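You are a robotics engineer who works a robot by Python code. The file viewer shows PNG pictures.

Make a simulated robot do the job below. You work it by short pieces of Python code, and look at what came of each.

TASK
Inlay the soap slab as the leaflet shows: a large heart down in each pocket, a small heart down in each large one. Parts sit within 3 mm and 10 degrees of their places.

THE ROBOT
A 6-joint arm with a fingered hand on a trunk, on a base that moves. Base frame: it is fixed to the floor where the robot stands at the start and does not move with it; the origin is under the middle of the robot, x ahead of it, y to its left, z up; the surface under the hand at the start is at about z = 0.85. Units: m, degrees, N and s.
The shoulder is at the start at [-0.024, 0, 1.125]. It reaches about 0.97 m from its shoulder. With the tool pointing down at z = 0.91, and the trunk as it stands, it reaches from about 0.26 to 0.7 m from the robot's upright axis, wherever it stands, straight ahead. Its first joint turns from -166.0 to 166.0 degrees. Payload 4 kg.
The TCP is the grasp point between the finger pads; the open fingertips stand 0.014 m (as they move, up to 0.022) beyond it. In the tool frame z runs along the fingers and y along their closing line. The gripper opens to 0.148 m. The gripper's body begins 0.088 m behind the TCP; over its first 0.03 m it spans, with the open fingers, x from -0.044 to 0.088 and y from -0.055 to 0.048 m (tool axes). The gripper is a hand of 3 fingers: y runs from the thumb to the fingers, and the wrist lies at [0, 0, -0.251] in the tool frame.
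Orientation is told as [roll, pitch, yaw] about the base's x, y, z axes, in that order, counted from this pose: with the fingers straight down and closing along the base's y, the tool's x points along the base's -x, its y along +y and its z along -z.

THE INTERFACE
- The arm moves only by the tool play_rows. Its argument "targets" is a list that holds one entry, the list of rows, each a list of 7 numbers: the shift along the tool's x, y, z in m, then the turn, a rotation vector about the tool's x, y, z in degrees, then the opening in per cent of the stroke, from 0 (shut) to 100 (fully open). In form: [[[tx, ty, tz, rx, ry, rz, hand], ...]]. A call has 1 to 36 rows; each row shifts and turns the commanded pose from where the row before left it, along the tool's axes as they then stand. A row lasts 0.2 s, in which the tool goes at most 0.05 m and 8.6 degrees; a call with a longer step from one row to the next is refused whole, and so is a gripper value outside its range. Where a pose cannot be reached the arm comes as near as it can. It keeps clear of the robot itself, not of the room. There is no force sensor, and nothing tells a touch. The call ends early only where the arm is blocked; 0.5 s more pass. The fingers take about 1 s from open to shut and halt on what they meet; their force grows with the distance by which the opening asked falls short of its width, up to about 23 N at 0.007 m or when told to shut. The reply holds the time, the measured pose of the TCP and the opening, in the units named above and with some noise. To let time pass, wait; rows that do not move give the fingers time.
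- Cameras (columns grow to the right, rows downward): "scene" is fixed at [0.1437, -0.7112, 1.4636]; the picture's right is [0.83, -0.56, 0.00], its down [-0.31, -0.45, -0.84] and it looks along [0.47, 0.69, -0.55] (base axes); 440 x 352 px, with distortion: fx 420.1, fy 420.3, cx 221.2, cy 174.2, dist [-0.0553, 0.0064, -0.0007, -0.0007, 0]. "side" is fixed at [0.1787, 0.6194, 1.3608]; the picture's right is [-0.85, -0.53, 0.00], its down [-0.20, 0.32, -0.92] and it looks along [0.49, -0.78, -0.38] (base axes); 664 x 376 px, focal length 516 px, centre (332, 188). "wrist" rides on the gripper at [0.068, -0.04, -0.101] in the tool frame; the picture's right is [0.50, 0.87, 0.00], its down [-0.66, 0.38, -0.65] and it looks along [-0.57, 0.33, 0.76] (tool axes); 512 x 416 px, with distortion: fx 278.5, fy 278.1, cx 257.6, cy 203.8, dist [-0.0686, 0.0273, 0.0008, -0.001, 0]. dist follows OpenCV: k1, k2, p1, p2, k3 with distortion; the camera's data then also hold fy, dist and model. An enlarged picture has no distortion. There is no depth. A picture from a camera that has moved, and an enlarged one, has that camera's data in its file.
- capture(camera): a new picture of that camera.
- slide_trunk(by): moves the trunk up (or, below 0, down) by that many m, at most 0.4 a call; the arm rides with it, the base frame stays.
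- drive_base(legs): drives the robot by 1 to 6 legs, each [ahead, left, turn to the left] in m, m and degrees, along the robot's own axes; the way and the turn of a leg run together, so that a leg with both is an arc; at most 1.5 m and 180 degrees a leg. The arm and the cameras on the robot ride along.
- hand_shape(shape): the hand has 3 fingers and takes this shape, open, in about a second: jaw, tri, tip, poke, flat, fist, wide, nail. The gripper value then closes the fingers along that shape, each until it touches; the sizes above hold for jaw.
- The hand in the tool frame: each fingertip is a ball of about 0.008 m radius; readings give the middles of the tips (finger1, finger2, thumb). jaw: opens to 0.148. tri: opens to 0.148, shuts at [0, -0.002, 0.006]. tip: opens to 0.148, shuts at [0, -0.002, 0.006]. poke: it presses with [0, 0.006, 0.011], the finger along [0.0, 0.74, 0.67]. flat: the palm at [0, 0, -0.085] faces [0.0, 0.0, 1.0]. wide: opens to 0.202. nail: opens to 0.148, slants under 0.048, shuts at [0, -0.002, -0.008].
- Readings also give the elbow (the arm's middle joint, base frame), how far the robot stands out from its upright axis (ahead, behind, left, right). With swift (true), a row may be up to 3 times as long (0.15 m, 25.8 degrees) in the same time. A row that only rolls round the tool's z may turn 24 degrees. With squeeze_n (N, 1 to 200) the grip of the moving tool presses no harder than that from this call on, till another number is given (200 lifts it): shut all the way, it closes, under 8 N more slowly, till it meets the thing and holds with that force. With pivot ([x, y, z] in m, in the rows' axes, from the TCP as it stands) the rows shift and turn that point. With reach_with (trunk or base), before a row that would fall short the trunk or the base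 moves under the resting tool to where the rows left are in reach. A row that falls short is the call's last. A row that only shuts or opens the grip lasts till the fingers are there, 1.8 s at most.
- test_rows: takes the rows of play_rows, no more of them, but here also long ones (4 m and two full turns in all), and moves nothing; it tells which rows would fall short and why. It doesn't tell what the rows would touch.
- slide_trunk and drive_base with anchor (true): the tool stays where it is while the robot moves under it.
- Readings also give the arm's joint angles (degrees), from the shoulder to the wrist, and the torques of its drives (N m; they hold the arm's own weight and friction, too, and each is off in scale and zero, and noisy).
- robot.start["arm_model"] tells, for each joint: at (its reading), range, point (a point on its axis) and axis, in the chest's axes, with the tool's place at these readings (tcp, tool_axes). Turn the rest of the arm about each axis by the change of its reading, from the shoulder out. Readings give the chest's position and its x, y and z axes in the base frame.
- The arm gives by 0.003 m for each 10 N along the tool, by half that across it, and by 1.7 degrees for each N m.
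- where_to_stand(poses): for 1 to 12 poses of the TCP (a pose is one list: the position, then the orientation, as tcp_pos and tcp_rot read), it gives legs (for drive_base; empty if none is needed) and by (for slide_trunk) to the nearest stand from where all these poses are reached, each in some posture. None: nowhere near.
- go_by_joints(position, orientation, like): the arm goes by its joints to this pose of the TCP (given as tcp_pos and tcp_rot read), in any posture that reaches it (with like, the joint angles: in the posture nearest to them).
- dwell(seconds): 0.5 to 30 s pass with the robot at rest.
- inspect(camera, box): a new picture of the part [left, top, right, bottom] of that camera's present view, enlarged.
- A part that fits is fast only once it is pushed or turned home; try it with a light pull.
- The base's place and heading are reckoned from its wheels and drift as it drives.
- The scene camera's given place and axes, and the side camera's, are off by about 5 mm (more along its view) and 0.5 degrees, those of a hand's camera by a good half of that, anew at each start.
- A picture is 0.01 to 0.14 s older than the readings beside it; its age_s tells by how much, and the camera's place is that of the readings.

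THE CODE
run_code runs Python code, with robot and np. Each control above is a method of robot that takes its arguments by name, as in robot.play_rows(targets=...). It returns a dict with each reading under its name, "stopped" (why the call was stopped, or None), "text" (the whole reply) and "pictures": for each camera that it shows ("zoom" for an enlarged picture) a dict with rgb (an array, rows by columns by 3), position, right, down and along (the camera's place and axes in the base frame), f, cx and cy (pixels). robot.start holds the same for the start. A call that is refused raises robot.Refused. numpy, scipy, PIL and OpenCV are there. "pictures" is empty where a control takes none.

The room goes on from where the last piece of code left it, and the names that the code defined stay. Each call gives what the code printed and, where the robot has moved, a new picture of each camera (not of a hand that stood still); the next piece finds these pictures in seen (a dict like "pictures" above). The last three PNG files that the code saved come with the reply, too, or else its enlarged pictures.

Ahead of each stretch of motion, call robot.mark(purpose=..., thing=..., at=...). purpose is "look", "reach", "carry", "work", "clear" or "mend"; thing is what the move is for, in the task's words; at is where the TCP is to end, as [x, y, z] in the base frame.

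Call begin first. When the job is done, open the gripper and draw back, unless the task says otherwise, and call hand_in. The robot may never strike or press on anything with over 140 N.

Request:
begin()

```text
The code runs in /workdir/runs/start0.
t: 0.0
tcp_pos: [0.4185, 0.0085, 1.1168]
tcp_rot: [0.1, 0.0, 0.0]
grip_width: 0.148
shape: jaw
fingertips: [[0.0709, 0.0417, 0.0056], [-0.0714, 0.0416, 0.0059], [0.0006, -0.0817, 0.0057]]
joint angles: [-1.2, 4.4, 0.0, 103.8, -0.2, 64.2, -88.7]
joint torques: [0.34, -9.39, -0.05, -9.84, -0.07, 0.02, 0.06]
elbow: [0.0912, -0.0006, 1.4852]
trunk travel left (down, up): [-0.275, 0.042]
robot x, y, heading: [-0.0004, 0.0008, -0.1]
stands out: [0.501, 0.278, 0.361, 0.26]
chest position: [-0.0546, -0.0008, 1.1302]
chest axes: [[0.9912, 0.0, -0.1322], [0.0, 1.0, 0.0], [0.1322, 0.0, 0.9912]]
at 0 s; pictures: scene, wrist, side
```

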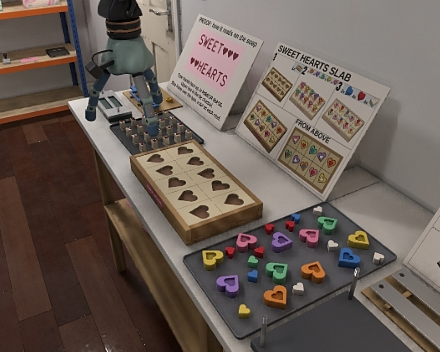

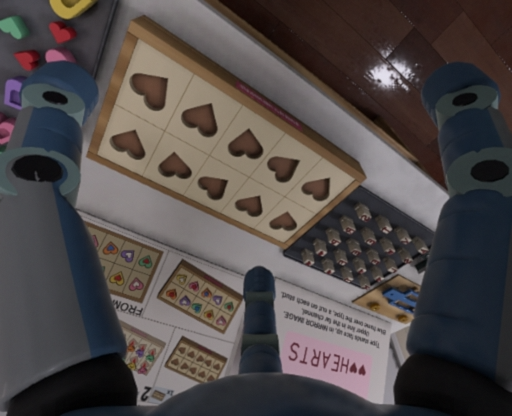

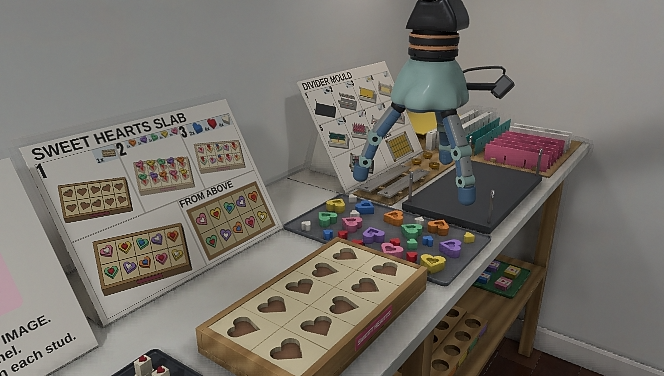

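```python
print(robot.start.keys())
print(robot.start['text'] if 'text' in robot.start else '')
for k,v in robot.start['pictures'].items():
    print(k,{a:(b if a!='rgb' else b.shape) for a,b in v.items()})
print(robot.start['arm_model'])
r=robot.inspect(camera='side',box=[20,90,290,330])
r=robot.inspect(camera='scene',box=[230,35,400,205])
r=robot.inspect(camera='scene',box=[180,190,400,345])
print(r['text'])
```

```text
dict_keys(['stopped', 'text', 't', 'tcp_pos', 'tcp_rot', 'grip_width', 'shape', 'fingertips', 'joint angles', 'joint torques', 'elbow', 'trunk travel left (down, up)', 'robot x, y, heading', 'stands out', 'chest position', 'chest axes', 'pictures', 'arm_model'])
t: 0.0
tcp_pos: [0.4185, 0.0085, 1.1168]
tcp_rot: [0.1, 0.0, 0.0]
grip_width: 0.148
shape: jaw
fingertips: [[0.0709, 0.0417, 0.0056], [-0.0714, 0.0416, 0.0059], [0.0006, -0.0817, 0.0057]]
joint angles: [-1.2, 4.4, 0.0, 103.8, -0.2, 64.2, -88.7]
joint torques: [0.34, -9.39, -0.05, -9.84, -0.07, 0.02, 0.06]
elbow: [0.0912, -0.0006, 1.4852]
trunk travel left (down, up): [-0.275, 0.042]
robot x, y, heading: [-0.0004, 0.0008, -0.1]
stands out: [0.501, 0.278, 0.361, 0.26]
chest position: [-0.0546, -0.0008, 1.1302]
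chest axes: [[0.9912, 0.0, -0.1322], [0.0, 1.0, 0.0], [0.1322, 0.0, 0.9912]]
scene {'position': array([ 0.1437, -0.7112,  1.4636]), 'right': array([ 0.8272, -0.5618,  0.    ]), 'down': array([-0.3066, -0.4514, -0.838 ]), 'along': array([ 0.4708,  0.6932, -0.5457]), 'f': 420.1, 'cx': 221.2, 'cy': 174.2, 'fy': 420.3, 'dist': array([-0.0553,  0.0064, -0.0007, -0.0007,  0.    ]), 'model': 'radial', 'age_s': 0.08, 'rgb': (352, 440, 3)}
wrist {'position': array([ 0.3512, -0.0311,  1.2184]), 'right': array([-4.999e-01,  8.661e-01,  7.000e-04]), 'down': array([0.6553, 0.3777, 0.6541]), 'along': array([ 0.5662,  0.3275, -0.7564]), 'f': 278.5, 'cx': 257.6, 'cy': 203.8, 'fy': 278.1, 'dist': array([-0.0686,  0.0273,  0.0008, -0.001 ,  0.    ]), 'model': 'radial', 'age_s': 0.088, 'rgb': (416, 512, 3)}
side {'position': array([0.1787, 0.6194, 1.3608]), 'right': array([-0.8469, -0.5317,  0.    ]), 'down': array([-0.203 ,  0.3234, -0.9242]), 'along': array([ 0.4914, -0.7827, -0.3819]), 'f': 516.5, 'cx': 332.0, 'cy': 188.0, 'age_s': 0.102, 'rgb': (376, 664, 3)}
{'at': [-1.21, 4.38, 0.0, 103.8, -0.18, 64.2, -88.73], 'range': [[-164.0, 164.0], [-84.0, 118.0], [0.0, 0.0], [2.0, 147.0], [-164.0, 164.0], [-115.0, 115.0], [-172.0, 172.0]], 'point': [[0.03, 0.0, -0.1675], [0.03, 0.0, 0.0], [0.0386, 0.0002, 0.112], [0.0965, 0.0014, 0.3704], [0.2134, 0.0039, 0.372], [0.4366, 0.0086, 0.2987], [0.4459, 0.0086, 0.2293]], 'axis': [[0.0, 0.0, -1.0], [-0.0211, 0.9998, 0.0], [0.0, 0.0, 0.0], [-0.0211, 0.9998, 0.0], [0.9499, 0.0201, -0.312], [-0.0221, 0.9998, -0.003], [0.1325, 0.0, -0.9912]], 'slides': [False, False, False, False, False, False, False], 'tcp': [0.4699, 0.0086, 0.0502], 'tool_axes': [[-0.9912, -0.0001, -0.1325], [-0.0001, 1.0, -0.0001], [0.1325, 0.0, -0.9912]]}
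1.96 times; it has an f, cx and cy of its own
at 0 s; pictures: 002_zoom.png, 003_zoom.png, 004_zoom.png
```

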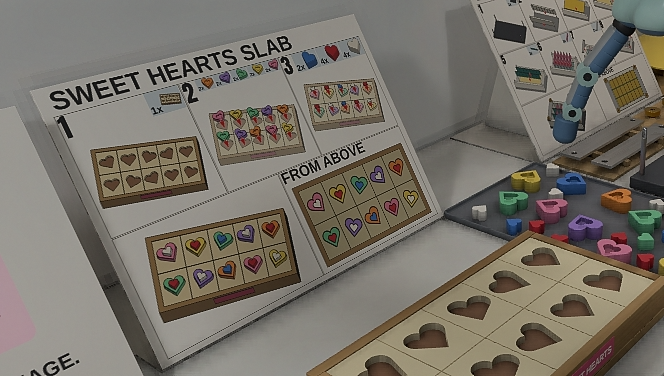

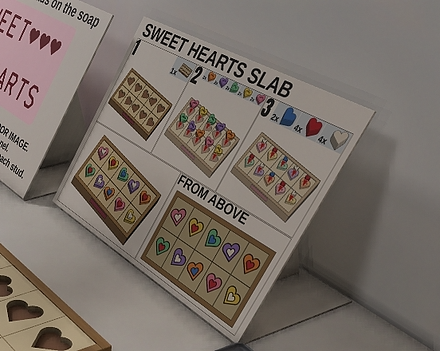

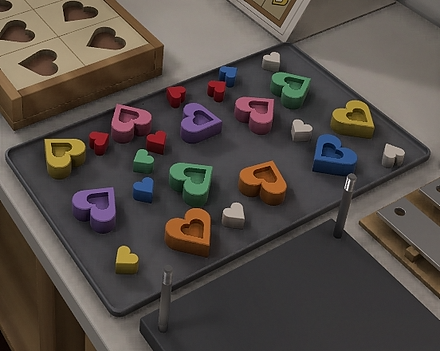

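```python
r=robot.inspect(camera='side',box=[170,170,285,265])
r=robot.inspect(camera='side',box=[85,215,205,300])
r=robot.inspect(camera='scene',box=[272,120,350,198])
```

```text
at 0 s; pictures: 005_zoom.png, 006_zoom.png, 007_zoom.png
```

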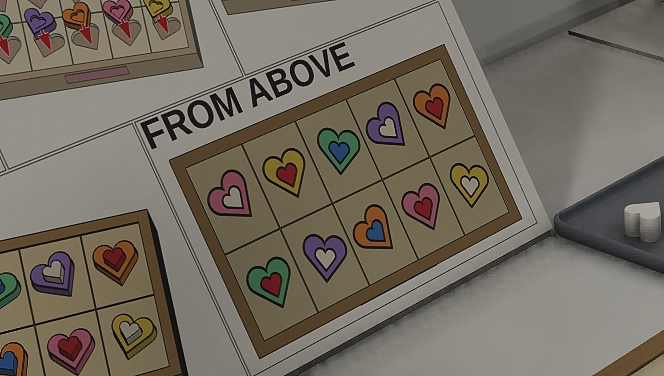

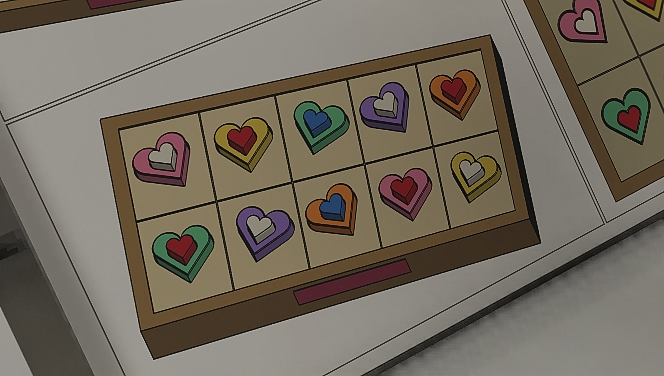

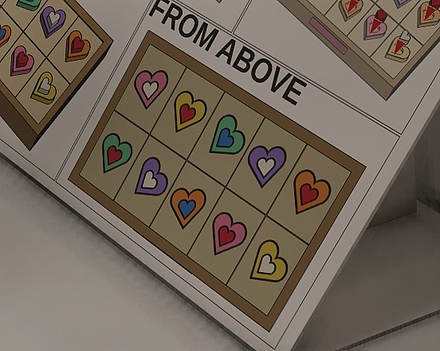

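```python
r=robot.inspect(camera='side',box=[110,110,250,200])
r=robot.inspect(camera='scene',box=[290,55,385,145])
r=robot.inspect(camera='side',box=[25,125,145,230])
```

```text
at 0 s; pictures: 008_zoom.png, 009_zoom.png, 010_zoom.png
```

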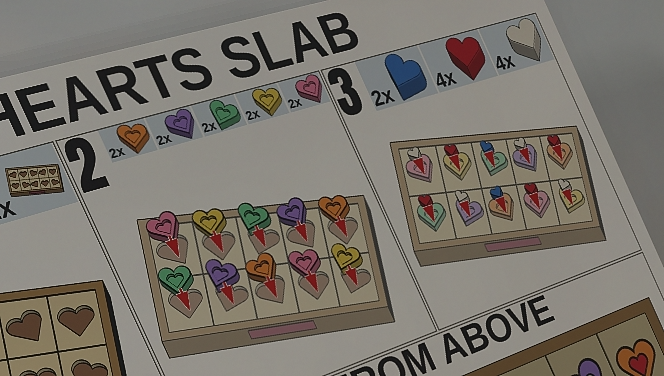

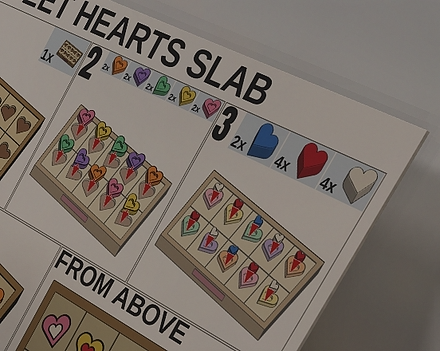

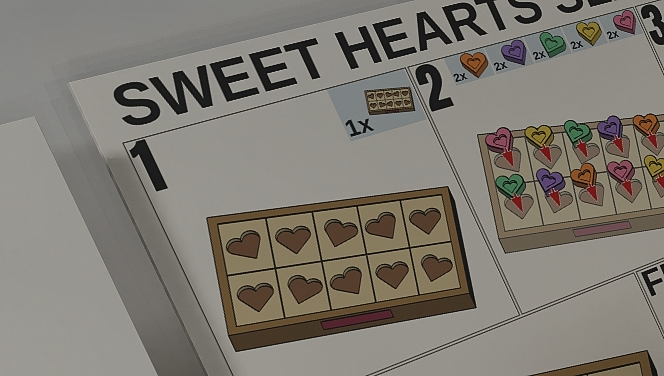

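```python
import cv2, os, pickle
from PIL import Image
def info(v): return {a:(np.round(b,4).tolist() if isinstance(b,np.ndarray) else b) if a!='rgb' else b.shape for a,b in v.items()}
Z={}
def zoom(cam,box,name=None):
    r=robot.inspect(camera=cam,box=box); p=r['pictures']['zoom']
    if name: Z[name]=p
    return p
p=zoom('side',[280,190,490,290],'side_tray');print(info(p))
p=zoom('side',[190,230,430,376],'side_slab');print(info(p))
p=zoom('scene',[125,130,270,246],'scene_slab');print(info(p))
print(os.getcwd(),os.listdir('.'))
```

```text
{'position': [0.1787, 0.6194, 1.3608], 'right': [-0.8469, -0.5317, 0.0], 'down': [-0.203, 0.3234, -0.9242], 'along': [0.4914, -0.7827, -0.3819], 'f': 1633.2, 'cx': 164.4, 'cy': 23.6, 'age_s': 0.102, 'rgb': (376, 664, 3)}
{'position': [0.1787, 0.6194, 1.3608], 'right': [-0.8469, -0.5317, 0.0], 'down': [-0.203, 0.3234, -0.9242], 'along': [0.4914, -0.7827, -0.3819], 'f': 1330.2, 'cx': 388.7, 'cy': -108.2, 'age_s': 0.102, 'rgb': (376, 664, 3)}
{'position': [0.1437, -0.7112, 1.4636], 'right': [0.8272, -0.5618, 0.0], 'down': [-0.3066, -0.4514, -0.838], 'along': [0.4708, 0.6932, -0.5457], 'f': 1266.0, 'cx': 291.7, 'cy': 133.4, 'age_s': 0.08, 'rgb': (351, 440, 3)}
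/workdir/runs/start0 ['now.json', '.link', '.new', '.mark', '.shown', 'printed.txt', 'pics']
at 0 s; pictures: 011_zoom.png, 012_zoom.png, 013_zoom.png
```

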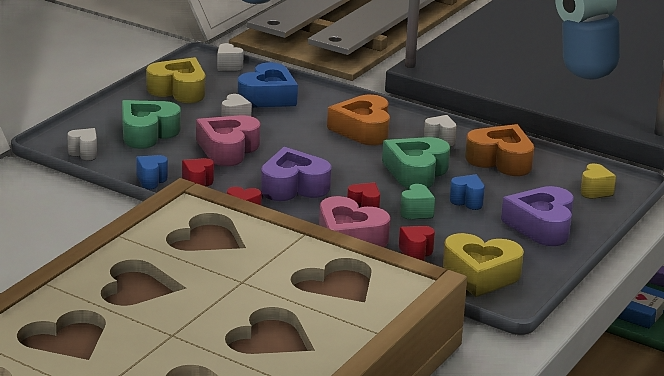

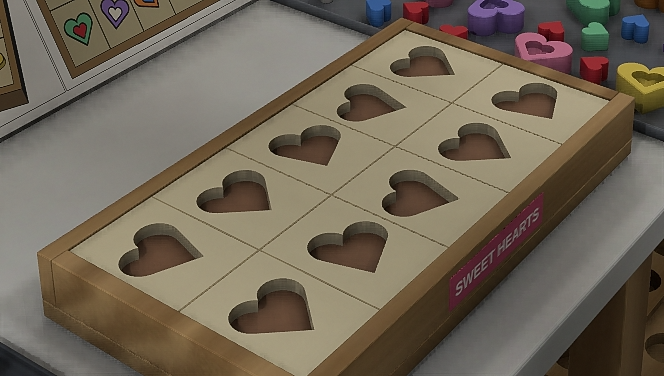

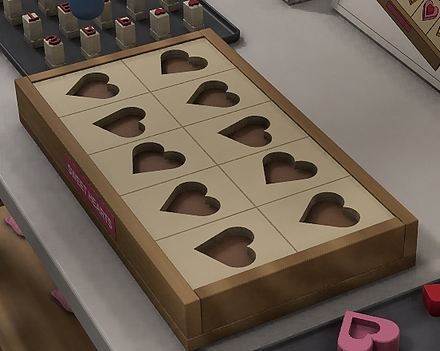

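```python
SIZE={'scene':(440,352),'side':(664,376),'wrist':(512,416)}
F0={'scene':420.1,'side':516.5,'wrist':278.5}
def mosaic(cam,box,k=6):
    W,H=SIZE[cam]; tw,th=int(W/k),int(H/k)
    l,t,r,b=box
    nx=max(1,int(np.ceil((r-l-tw)/(tw*0.88)))+1); ny=max(1,int(np.ceil((b-t-th)/(th*0.88)))+1)
    xs=np.linspace(l,r-tw,nx) if nx>1 else [ (l+r-tw)/2]
    ys=np.linspace(t,b-th,ny) if ny>1 else [ (t+b-th)/2]
    tiles=[]
    for y in ys:
        for x in xs:
            x=int(np.clip(x,0,W-tw)); y=int(np.clip(y,0,H-th))
            tiles.append(robot.inspect(camera=cam,box=[x,y,x+tw,y+th])['pictures']['zoom'])
    f=F0[cam]*k
    ext=[]
    for p in tiles:
        h,w=p['rgb'].shape[:2]
        ext.append([(0-p['cx'])/p['f'],(0-p['cy'])/p['f'],(w-1-p['cx'])/p['f'],(h-1-p['cy'])/p['f']])
    ext=np.array(ext); x0,y0=ext[:,0].min(),ext[:,1].min(); x1,y1=ext[:,2].max(),ext[:,3].max()
    cx,cy=-x0*f,-y0*f; w,h=int((x1-x0)*f)+1,int((y1-y0)*f)+1
    acc=np.zeros((h,w,3),np.float32); wt=np.zeros((h,w),np.float32)
    for p in tiles:
        s=f/p['f']; M=np.array([[s,0,cx-s*p['cx']],[0,s,cy-s*p['cy']]])
        hh,ww=p['rgb'].shape[:2]
        wy=np.minimum(np.arange(hh)+1,hh-np.arange(hh)); wx=np.minimum(np.arange(ww)+1,ww-np.arange(ww))
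        m=np.minimum(np.minimum.outer(wy,wx),30).astype(np.float32)
        a=cv2.warpAffine(p['rgb'].astype(np.float32),M,(w,h),flags=cv2.INTER_LINEAR,borderMode=cv2.BORDER_REPLICATE)
        mm=cv2.warpAffine(m,M,(w,h),flags=cv2.INTER_LINEAR)
        acc+=a*mm[...,None]; wt+=mm
    out=dict(tiles[0]); out.update(rgb=(acc/np.maximum(wt,1e-6)[...,None]).clip(0,255).astype(np.uint8),f=f,cx=cx,cy=cy)
    for kk in ('position','right','down','along'): out[kk]=np.mean([t[kk] for t in tiles],0)
    out['n']=len(tiles)
    return out
def save(name,img): Image.fromarray(np.ascontiguousarray(img)).save(name)
import time
t0=time.time()
M={}
M['side']=mosaic('side',[190,188,495,376])
M['scene']=mosaic('scene',[125,132,402,345])
M['wrist0']=mosaic('wrist',[0,0,375,255],k=4)
print(time.time()-t0)
for k,v in M.items(): print(k,info(v)); save(f'm_{k}.png',v['rgb'])
```

```text
31.638758420944214
side {'position': [0.1787, 0.6194, 1.3608], 'right': [-0.8469, -0.5317, 0.0], 'down': [-0.203, 0.3234, -0.9242], 'along': [0.4914, -0.7827, -0.3819], 'f': 3099.0, 'cx': np.float64(852.0038487443471), 'cy': np.float64(0.8945444048879053), 'age_s': 0.102, 'rgb': (1128, 1829, 3), 'n': 16}
scene {'position': [0.1437, -0.7112, 1.4636], 'right': [0.8272, -0.5618, 0.0], 'down': [-0.3066, -0.4514, -0.838], 'along': [0.4708, 0.6932, -0.5457], 'f': 2520.6000000000004, 'cx': np.float64(586.1124706453963), 'cy': np.float64(258.2410859289783), 'age_s': 0.08, 'rgb': (1305, 1694, 3), 'n': 25}
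wrist0 {'position': [0.3512, -0.0311, 1.2184], 'right': [-0.4999, 0.8661, 0.0007], 'down': [0.6553, 0.3777, 0.6541], 'along': [0.5662, 0.3275, -0.7564], 'f': 1114.0, 'cx': np.float64(1075.1768433179723), 'cy': np.float64(853.2538402457758), 'age_s': 0.088, 'rgb': (1070, 1573, 3), 'n': 12}
at 0 s; pictures: m_side.png, m_scene.png, m_wrist0.png
```

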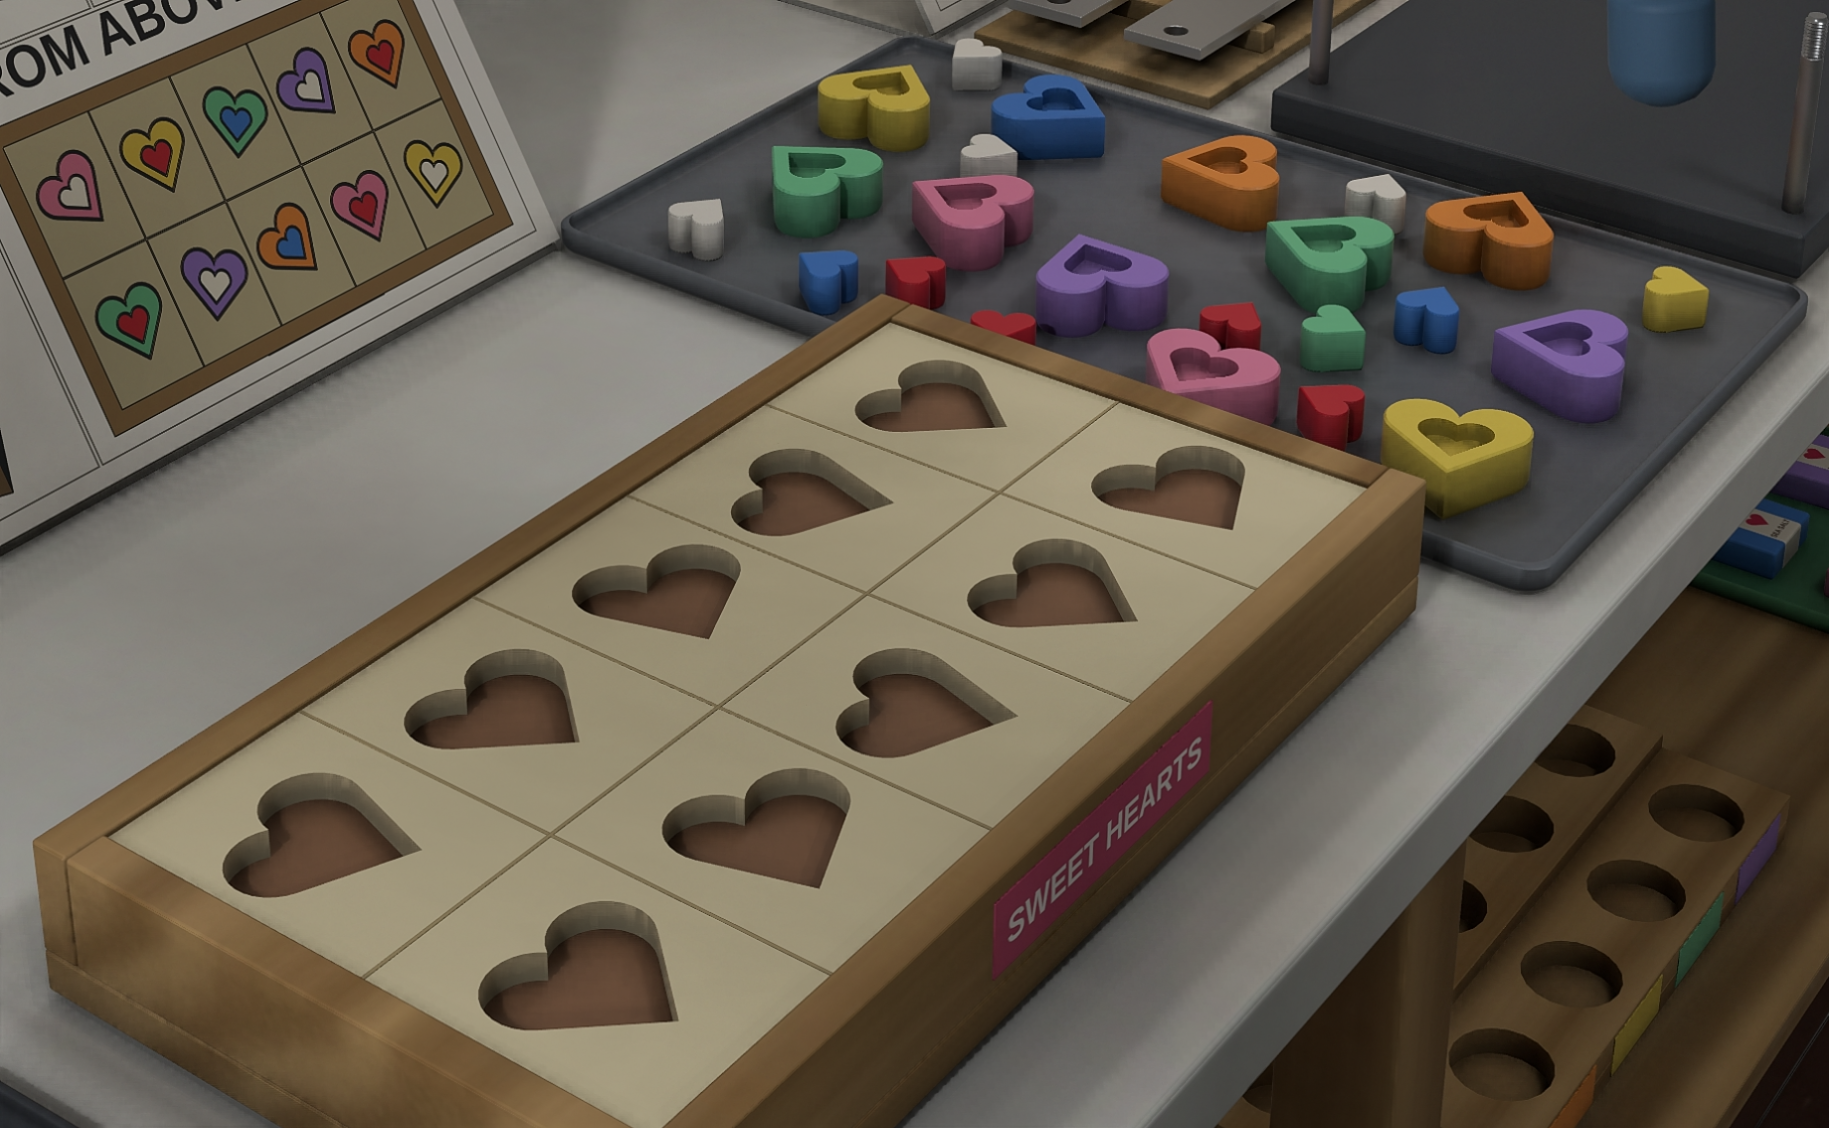

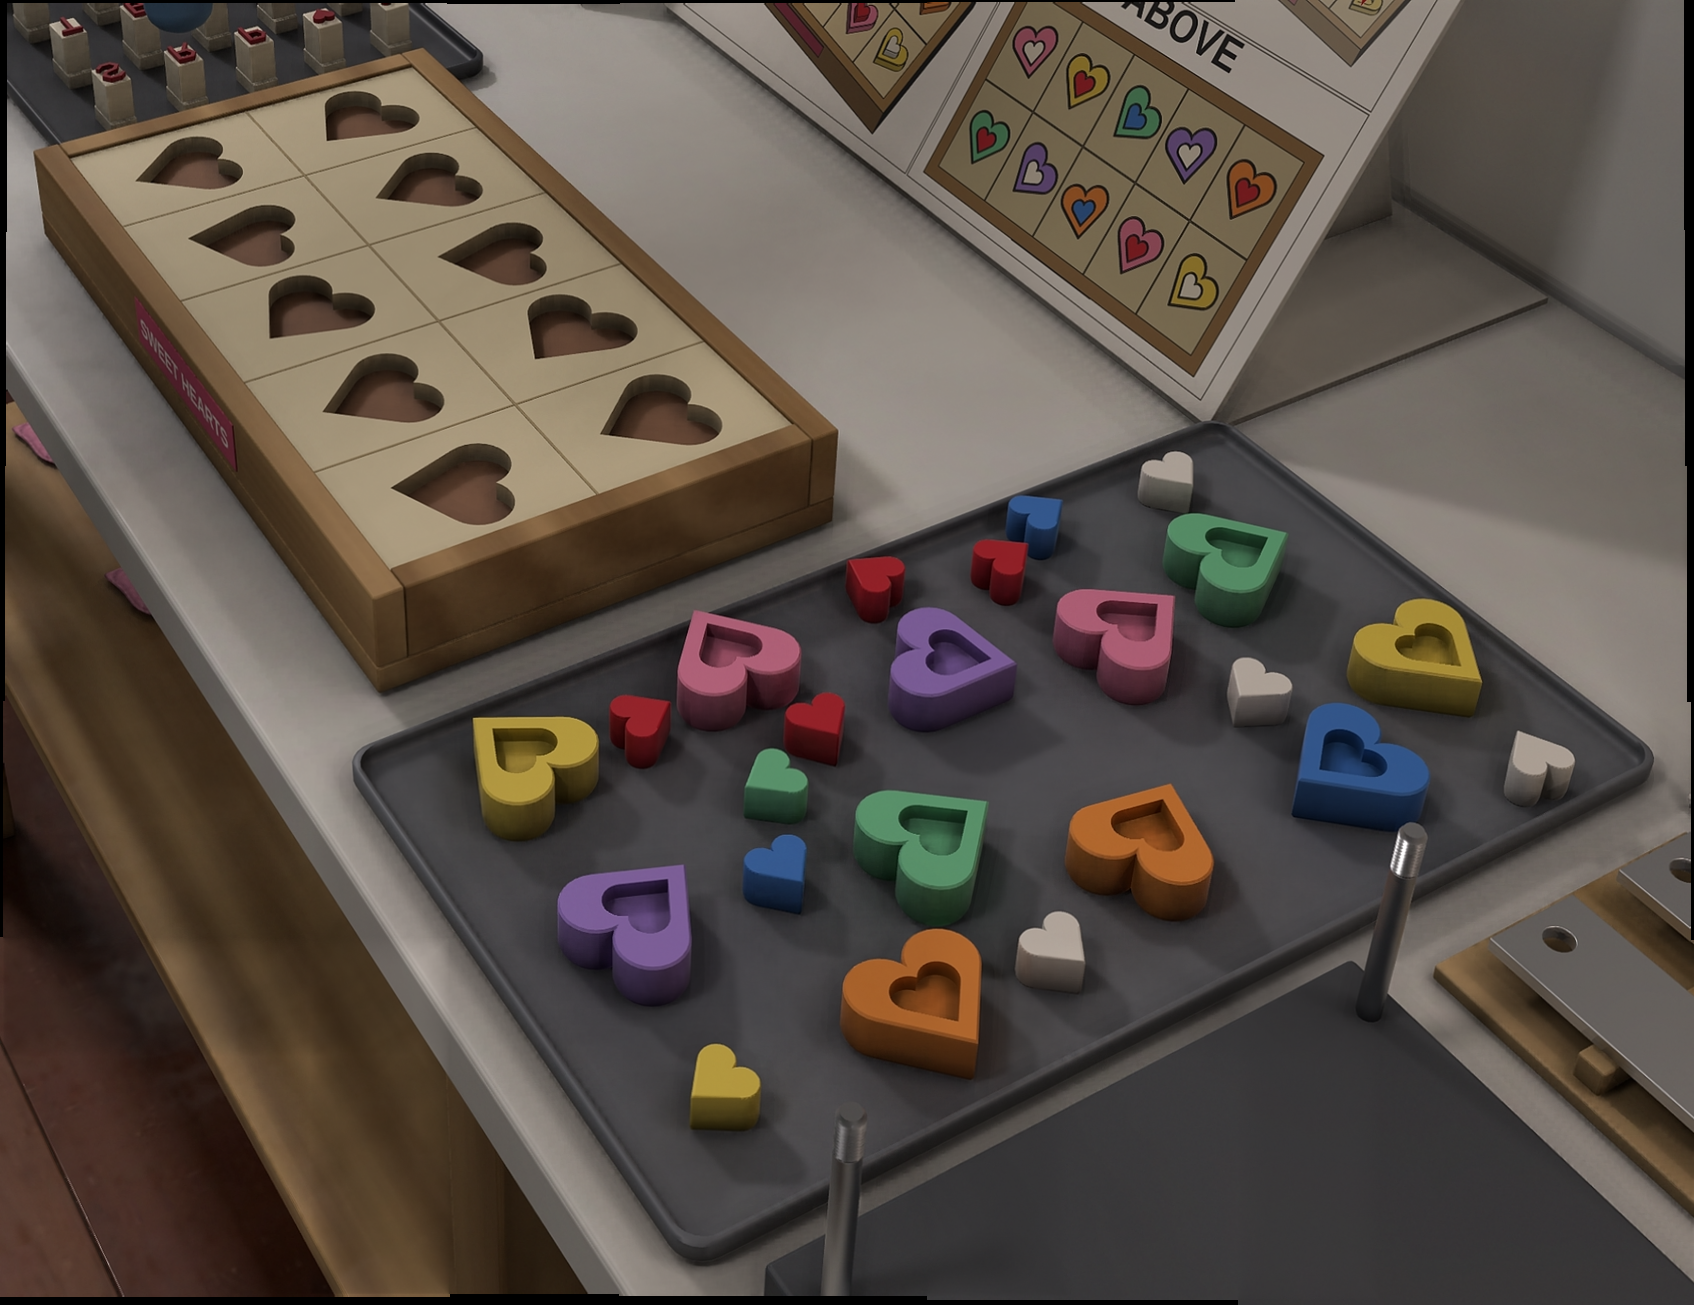

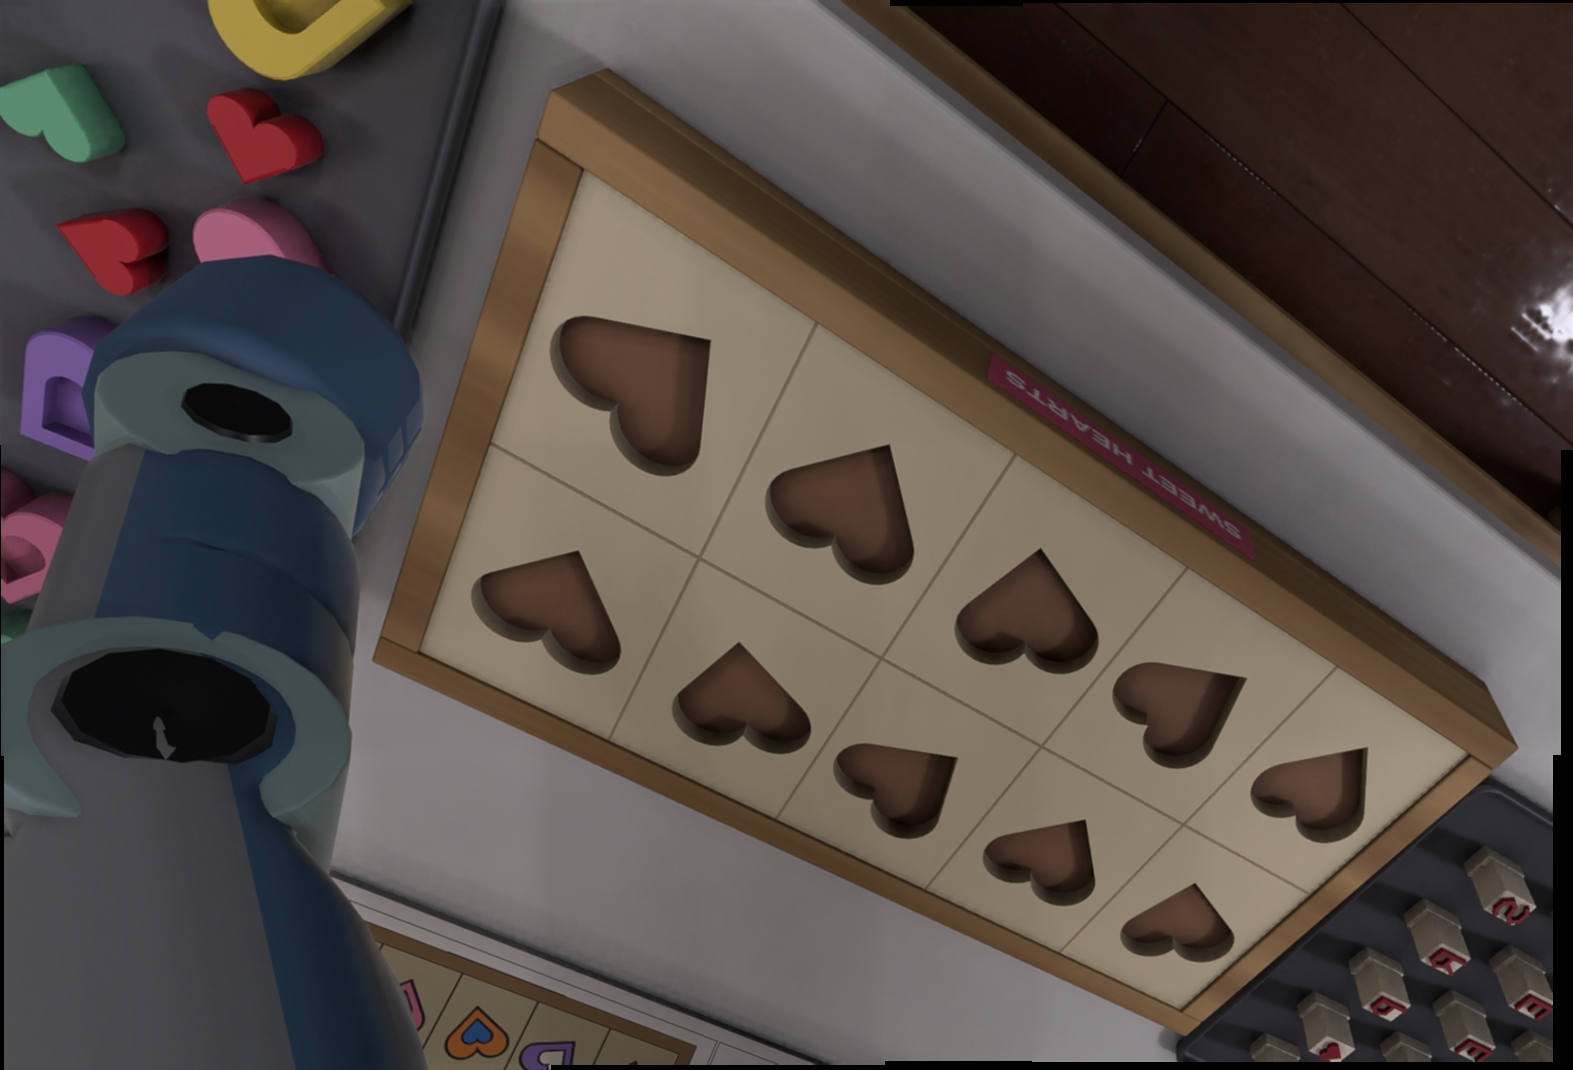

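```python
from scipy.optimize import least_squares
from scipy.spatial.transform import Rotation as Rot
def camR(p):
    R=np.array([p['right'],p['down'],p['along']],float).T
    u,s,vt=np.linalg.svd(R); return u@vt
def adj(p,d):
    q=dict(p); R=camR(p)@Rot.from_rotvec(d[3:6]).as_matrix()
    q['position']=np.array(p['position'])+camR(p)@np.array(d[:3]); q['right'],q['down'],q['along']=R.T
    return q
def proj(p,X):
    X=np.asarray(X,float); c=(X-p['position'])@np.array([p['right'],p['down'],p['along']]).T
    x=c[...,0]/c[...,2]; y=c[...,1]/c[...,2]
    if p.get('dist') is not None:
        k1,k2,p1,p2,k3=p['dist']; r2=x*x+y*y; g=1+k1*r2+k2*r2**2+k3*r2**3
        x,y=x*g+2*p1*x*y+p2*(r2+2*x*x), y*g+p1*(r2+2*y*y)+2*p2*x*y
    return np.stack([p['f']*x+p['cx'],p.get('fy',p['f'])*y+p['cy']],-1)
def ray(p,uv):
    uv=np.asarray(uv,float)
    x=(uv[...,0]-p['cx'])/p['f']; y=(uv[...,1]-p['cy'])/p.get('fy',p['f'])
    d=x[...,None]*p['right']+y[...,None]*p['down']+p['along']
    return d/np.linalg.norm(d,axis=-1,keepdims=True)
def onz(p,uv,z):
    d=ray(p,uv); t=(z-p['position'][2])/d[...,2]; return p['position']+t[...,None]*d
def tri(obs):
    A=np.zeros((3,3));b=np.zeros(3)
    for p,uv in obs:
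        d=ray(p,uv); P=np.eye(3)-np.outer(d,d); A+=P; b+=P@p['position']
    return np.linalg.solve(A,b)
pts={'side':[(551,835),(718,707),(868,594),(1000,492),(421,850),(579,742),(709,639),(893,502),(1007,427),(678,1021),(820,888),(1017,715),(1137,621),(1233,529)],
'scene':[(305,175),(369,245),(439,321),(516,405),(326,139),(376,199),(438,257),(535,359),(600,433),(135,181),(189,238),(270,338),(323,411),(391,487)],
'wrist0':[(1183,825),(1042,746),(881,659),(699,558),(1195,883),(1086,820),(957,757),(739,642),(579,551),(1367,747),(1246,677),(1041,548),(889,445),(710,340)]}
cams=['side','scene','wrist0']
X0=np.array([tri([(M[c],pts[c][i]) for c in cams]) for i in range(14)])
print(X0.round(4))
extra=[((1445,473),(473,717)),((1080,235),(1016,663)),((912,65),(1482,680)),((773,147),(1287,532)),((1522,192),(978,1043)),((1162,161),(1172,785)),((1104,118),(1298,781))]
E0=np.array([tri([(M['side'],a),(M['scene'],b)]) for a,b in extra]); print(E0.round(4))
def res(x):
    C={c:adj(M[c],x[6*i:6*i+6]) for i,c in enumerate(cams)}
    z,z2=x[18:20]; XY=x[20:48].reshape(-1,2); X=np.c_[XY,np.full(14,z)]
    E=np.c_[x[48:].reshape(-1,2),np.full(len(extra),z2)]
    r=[(proj(C[c],X)-pts[c]).ravel()/1.0 for c in cams]
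    r+=[(proj(C['side'],E)-[a for a,b in extra]).ravel()/2,(proj(C['scene'],E)-[b for a,b in extra]).ravel()/2]
    for i,c in enumerate(cams):
        s=0.55 if c.startswith('wrist') else 1
        r+=[x[6*i:6*i+3]/(np.array([.003,.003,.005])*s),x[6*i+3:6*i+6]/(np.radians(.35)*s)]
    return np.concatenate(r)
x0=np.r_[np.zeros(18),X0[:,2].mean(),E0[:,2].mean(),X0[:,:2].ravel(),E0[:,:2].ravel()]
s=least_squares(res,x0,x_scale=1e-3); x=s.x
print(s.cost, np.round(s.fun[:112],1))
for i,c in enumerate(cams): print(c,(x[6*i:6*i+3]*1000).round(1),np.degrees(x[6*i+3:6*i+6]).round(2))
print(x[18:20],x[20:].reshape(-1,2).round(4))
C={c:adj(M[c],x[6*i:6*i+6]) for i,c in enumerate(cams)}
ZS,ZL=x[18:20]
def ortho(p,xr,yr,z,res=0.00025):
    # picture up = +x, left = +y
    xs=np.arange(xr[1],xr[0],-res); ys=np.arange(yr[1],yr[0],-res)
    G=np.stack(np.broadcast_arrays(xs[:,None],ys[None,:],np.full((1,1),z)),-1)
    uv=proj(p,G).astype(np.float32)
    return cv2.remap(p['rgb'],uv[...,0],uv[...,1],cv2.INTER_CUBIC)
save('o1.png',np.vstack([ortho(C[c],(0.40,0.64),(-0.2,0.22),ZS,0.0004) for c in cams]))
save('o2.png',np.hstack([ortho(C[c],(0.38,0.78),(-0.46,-0.17),ZL,0.0004) for c in cams[:2]]))
```

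```text
[[ 0.5676  0.1389  0.8907]
 [ 0.5627  0.0745  0.8904]
 [ 0.5579  0.0098  0.8904]
 [ 0.553  -0.0549  0.8903]
 [ 0.5903  0.16    0.8908]
 [ 0.5842  0.1054  0.8902]
 [ 0.5822  0.0503  0.8902]
 [ 0.5759 -0.0338  0.8903]
 [ 0.5694 -0.0882  0.8905]
 [ 0.5039  0.1761  0.891 ]
 [ 0.502   0.1211  0.891 ]
 [ 0.4958  0.0373  0.891 ]
 [ 0.4895 -0.0172  0.8908]
 [ 0.4873 -0.0722  0.891 ]]
[[ 0.463  -0.1698  0.8681]
 [ 0.6332 -0.253   0.8681]
 [ 0.7602 -0.3493  0.8682]
 [ 0.7648 -0.2562  0.8682]
 [ 0.5133 -0.3683  0.868 ]
 [ 0.6368 -0.3245  0.867 ]
 [ 0.6725 -0.3465  0.8672]]
11.337537399012014 [-0.2 -0.1  0.3  0.1 -0.6 -0.6 -0.  -0.1  0.   0.3  0.1  0.   0.3 -0.5
  0.7  0.5 -0.2 -0.4  0.2  0.  -0.2 -0.3  0.   0.9 -0.3 -0.2 -0.2  0.2
 -0.   0.3 -0.4 -0.3 -0.4 -0.1 -0.4 -0.5  0.9  1.2 -0.2 -1.4 -0.  -0.4
  0.7 -0.5  0.2  0.6  0.8 -0.2 -0.5  0.6 -0.3 -0.  -0.4  0.2 -0.   0.7
  0.1 -0.3 -0.5  0.6  0.1 -0.8 -0.3 -0.1  0.6  0.2 -0.5 -0.4  0.3  0.2
  0.1  0.3  0.5 -0.1  0.5 -0.1 -0.   0.1 -0.9  0.2 -0.  -0.1  0.   0.1
  0.   0.2 -0.2  0.2 -0.4  0.5 -0.3  0.5  0.   0.2  0.5 -0.9  0.6 -0.4
  0.1  0.  -0.   0.3  0.   0.5  0.1  0.5  0.1  0.  -0.1 -0.7  0.1 -0.7]
side [-0.4  1.3  0.8] [ 0.07  0.09 -0.02]
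scene [-2.8  0.1 -2.1] [-0.13 -0.22 -0.09]
wrist0 [-0.8  0.5  0.2] [-0.07  0.09 -0.07]
[0.89137019 0.8681516 ] [[ 0.5643  0.1395]
 [ 0.5595  0.0753]
 [ 0.5547  0.0108]
 [ 0.55   -0.0538]
 [ 0.5869  0.1606]
 [ 0.5807  0.1061]
 [ 0.5788  0.0512]
 [ 0.5728 -0.0327]
 [ 0.5664 -0.087 ]
 [ 0.5009  0.1767]
 [ 0.4991  0.1217]
 [ 0.4931  0.038 ]
 [ 0.4869 -0.0164]
 [ 0.4849 -0.0712]
 [ 0.4591 -0.1685]
 [ 0.6292 -0.2512]
 [ 0.7561 -0.3474]
 [ 0.7605 -0.2542]
 [ 0.5098 -0.3671]
 [ 0.6325 -0.323 ]
 [ 0.6682 -0.3448]]
at 0 s; pictures: o1.png, o2.png
```

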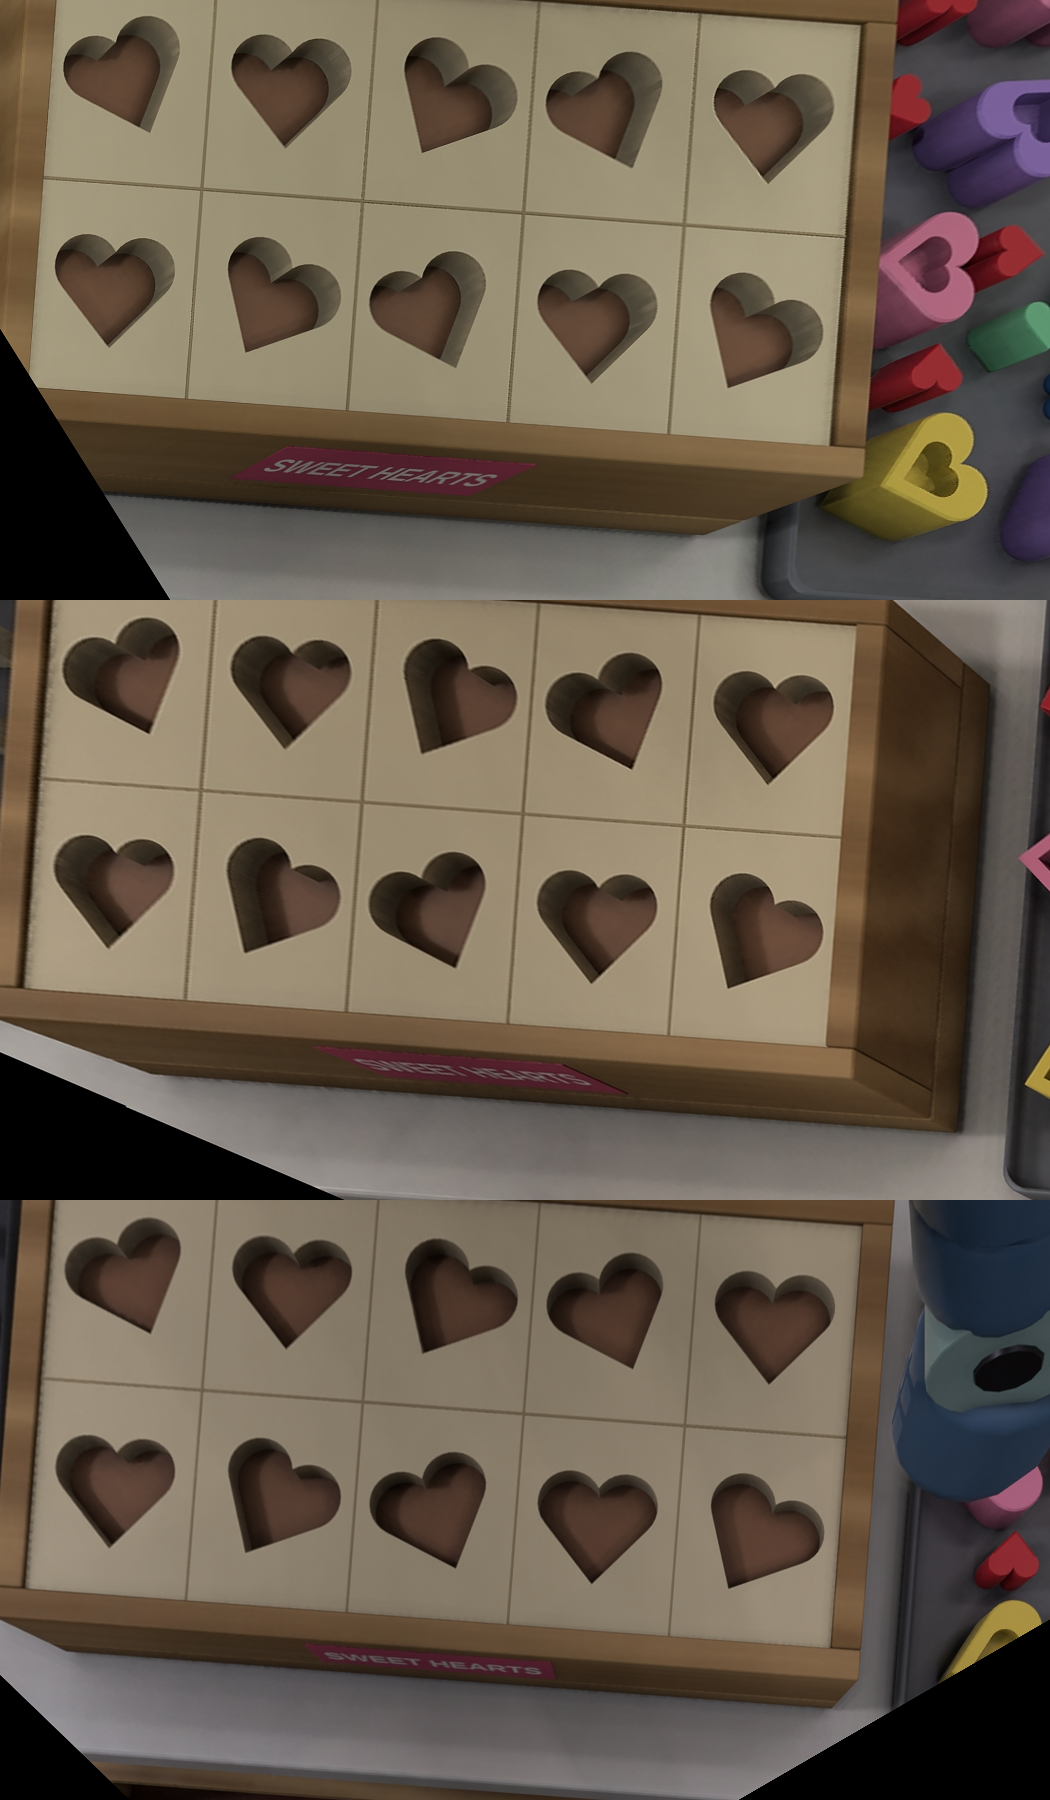

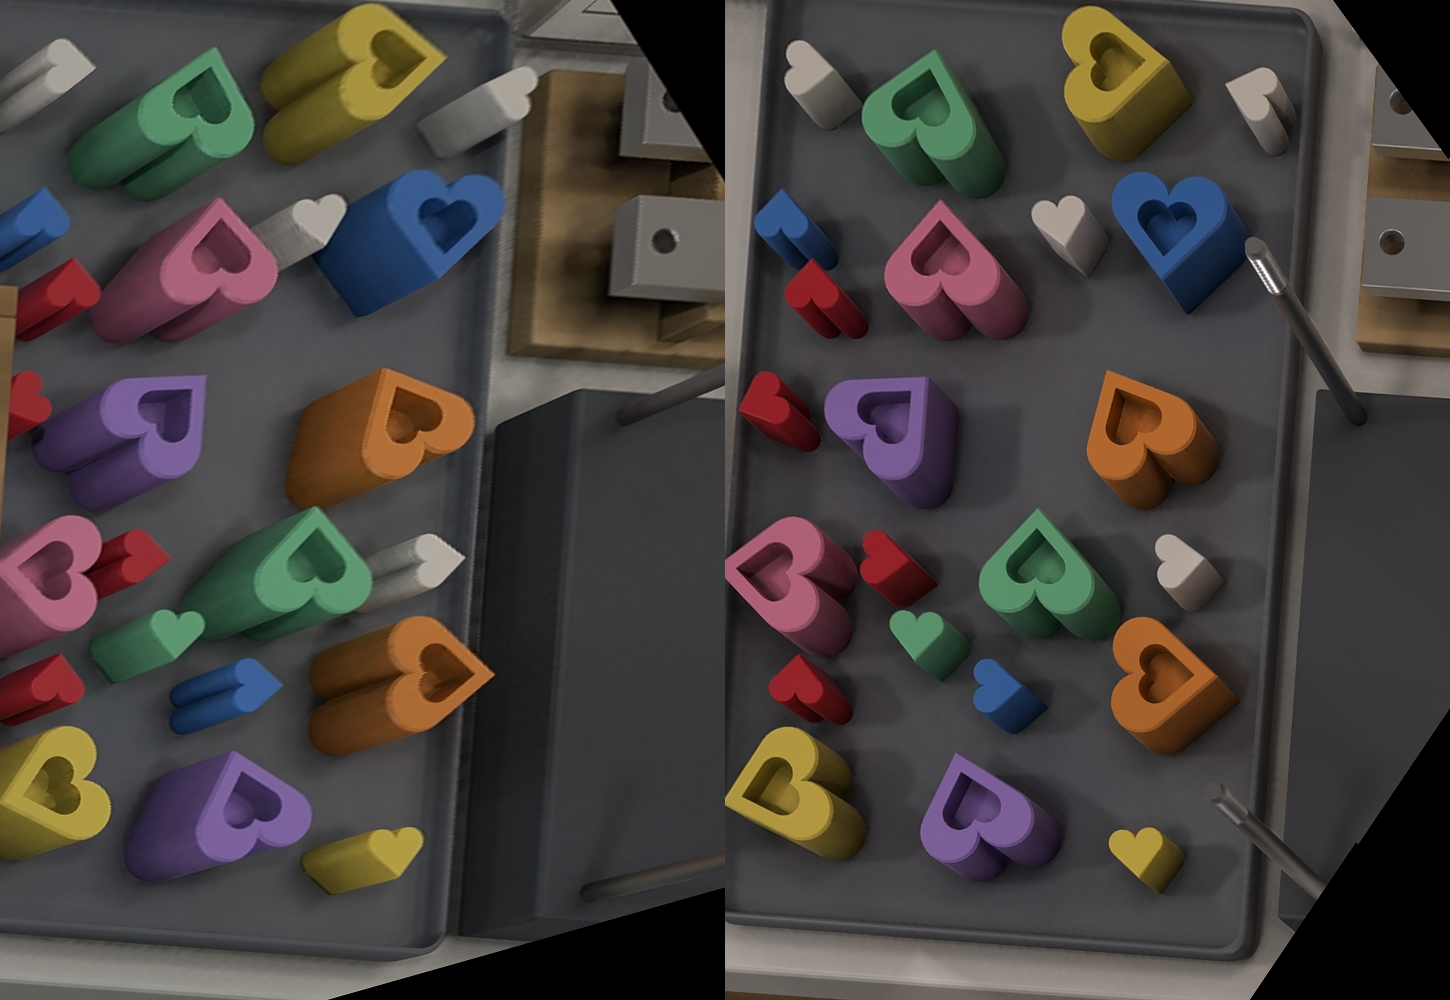

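```python
from scipy.ndimage import map_coordinates, gaussian_filter
# heart: local u points from tip to lobes, v to the left; lobes centres (0,+-c), radius r, tip at (-h,0)
def heart(c,r,h,n=14,m=10,trim=0.0):
    d=np.hypot(h,c); a0=np.arctan2(c,h); b=np.arcsin(r/d); ang=a0+b; L=np.sqrt(d*d-r*r)
    t=np.linspace(0.12 if trim else 0,1,m,endpoint=False)
    P1=np.c_[-h+t*L*np.cos(ang),t*L*np.sin(ang)]; N1=np.tile([-np.sin(ang),np.cos(ang)],(m,1))
    s=ang+np.pi/2; e=-np.arcsin(min(c/r,1))
    ph=np.linspace(s,e+(0.25 if trim else 0),n)
    N2=np.c_[np.cos(ph),np.sin(ph)]; P2=N2*r+[0,c]
    P=np.r_[P1,P2]; N=np.r_[N1,N2]
    return np.r_[P,(P*[1,-1])[::-1]],np.r_[N,(N*[1,-1])[::-1]]
def R2(th): c,s=np.cos(th),np.sin(th); return np.array([[c,-s],[s,c]])
def place(P,pose,z): 
    Q=P@R2(pose[2]).T+np.array(pose[:2]); return np.c_[Q,np.full(len(Q),z)]
def prep(p,s=1.0):
    if '_g' not in p: p['_g']=gaussian_filter(p['rgb'].astype(np.float32),(s,s,0))
    return p['_g']
def samp(img,uv):
    uv=np.asarray(uv,np.float32); sh=uv.shape[:-1]
    u=uv.reshape(-1,2) if uv.ndim!=3 else uv
    if uv.ndim!=3: u=u[:,None,:]
    return cv2.remap(img,np.ascontiguousarray(u[...,0]),np.ascontiguousarray(u[...,1]),cv2.INTER_LINEAR,borderMode=cv2.BORDER_REPLICATE).reshape(sh+(3,))
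def edges(p,X,N3,w=6,minm=2.0):
    # search along projected normals; returns points, normals, strengths
    img=prep(p); uv=proj(p,X)
    T=np.cross([0,0,1.],N3) if N3.ndim==2 else None
    t=proj(p,X+1e-4*T)-uv; t/=np.linalg.norm(t,axis=1,keepdims=True); n=np.c_[t[:,1],-t[:,0]]
    sg=np.sign(((proj(p,X+1e-4*N3)-uv)*n).sum(1)); n*=sg[:,None]
    s=np.arange(-w-1,w+1.01,0.5)
    prof=np.mean([samp(img,uv[:,None,:]+s[None,:,None]*n[:,None,:]+k*t[:,None,:]) for k in(-1.5,0,1.5)],0)
    g=np.linalg.norm(prof[:,2:]-prof[:,:-2],axis=2); ss=s[1:-1]
    gi=g*np.exp(-0.5*(ss/(1.2*w))**2)
    i=gi[:,1:-1].argmax(1)+1; a=np.arange(len(i)); y0,y1,y2=g[a,i-1],g[a,i],g[a,i+1]
    den=y0-2*y1+y2; off=np.where(den<-1e-6,0.5*(y0-y2)/np.where(den<-1e-6,den,-1),0).clip(-1,1)
    e=uv+(ss[i]+0.5*off)[:,None]*n
    H,W=img.shape[:2]
    ok=(y1>minm)&(y1>=y0)&(y1>=y2)&(uv[:,0]>w+2)&(uv[:,0]<W-w-2)&(uv[:,1]>w+2)&(uv[:,1]<H-w-2)
    return e,n,ok,y1
def n3(N,th): Q=N@R2(th).T; return np.c_[Q,np.zeros(len(Q))]
names=['B1','B2','B3','B4','B5','F1','F2','F3','F4','F5']
tips=x[20:48].reshape(-1,2)[4:]
th0=np.radians(-4.3+np.array([25,0,-25,25,0,0,-25,25,0,-25]))
shp=np.array([0.0115,0.0125,0.0325])
PK=np.array([[*(t+0.0325*np.array([np.cos(a),np.sin(a)])),a] for t,a in zip(tips,th0)])
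dc=x[:18].copy()
for it in range(4):
    C={c:adj(M[c],dc[6*i:6*i+6]) for i,c in enumerate(cams)}
    for c in cams: C[c]['_g']=prep(M[c])
    P,N=heart(*shp,trim=1)
    obs={(c,k):edges(C[c],place(P,PK[k],ZS),n3(N,PK[k][2]),w=[12,6,4,3][it]) for c in cams for k in range(10)}
    def res(v):
        P,N=heart(*v[:3],trim=1); pk=v[3:].reshape(10,3)
        return np.concatenate([(((proj(C[c],place(P,pk[k],ZS))-o[0])*o[1]).sum(1))[o[2]] for (c,k),o in obs.items()])
    s=least_squares(res,np.r_[shp,PK.ravel()],loss='soft_l1',f_scale=0.7,x_scale=1e-3)
    shp=s.x[:3];PK=s.x[3:].reshape(10,3); print(shp*1000,np.median(abs(s.fun)),np.std(s.fun),len(s.fun))
print(np.c_[PK[:,:2]*1000,np.degrees(PK[:,2])].round(1))
def draw(p,curves,col=(0,255,255),img=None,closed=True):
    img=p['rgb'].copy() if img is None else img
    for X in curves:
        cv2.polylines(img,[np.round(proj(p,X)*16).astype(np.int32)],closed,col,1,cv2.LINE_AA,4)
    return img
P,N=heart(*shp,n=30)
save('f1.png',draw(C['side'],[place(P,k,ZS) for k in PK])[300:1100,150:1350])
```

```text
[11.08795509 12.90221055 31.94406835] 0.352933624843211 0.6365172839767854 1418
[11.12441048 12.87130511 31.87874231] 0.3547299033658654 0.48526304916449015 1400
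[11.11845703 12.87098446 31.88188047] 0.3511608283377861 0.47543943060953064 1358
[11.13007072 12.85867797 31.8846734 ] 0.34472126876586306 0.47269079394074237 1323
[[616.6 171.5  20.6]
 [612.4 103.6  -4.4]
 [606.6  35.8 -29.3]
 [602.3 -21.5  20.7]
 [598.2 -89.5  -4.3]
 [532.7 174.3  -4.2]
 [526.9 106.5 -29.3]
 [522.6  49.1  20.7]
 [518.4 -18.8  -4.3]
 [512.6 -86.7 -29.3]]
at 0 s; pictures: f1.png
```

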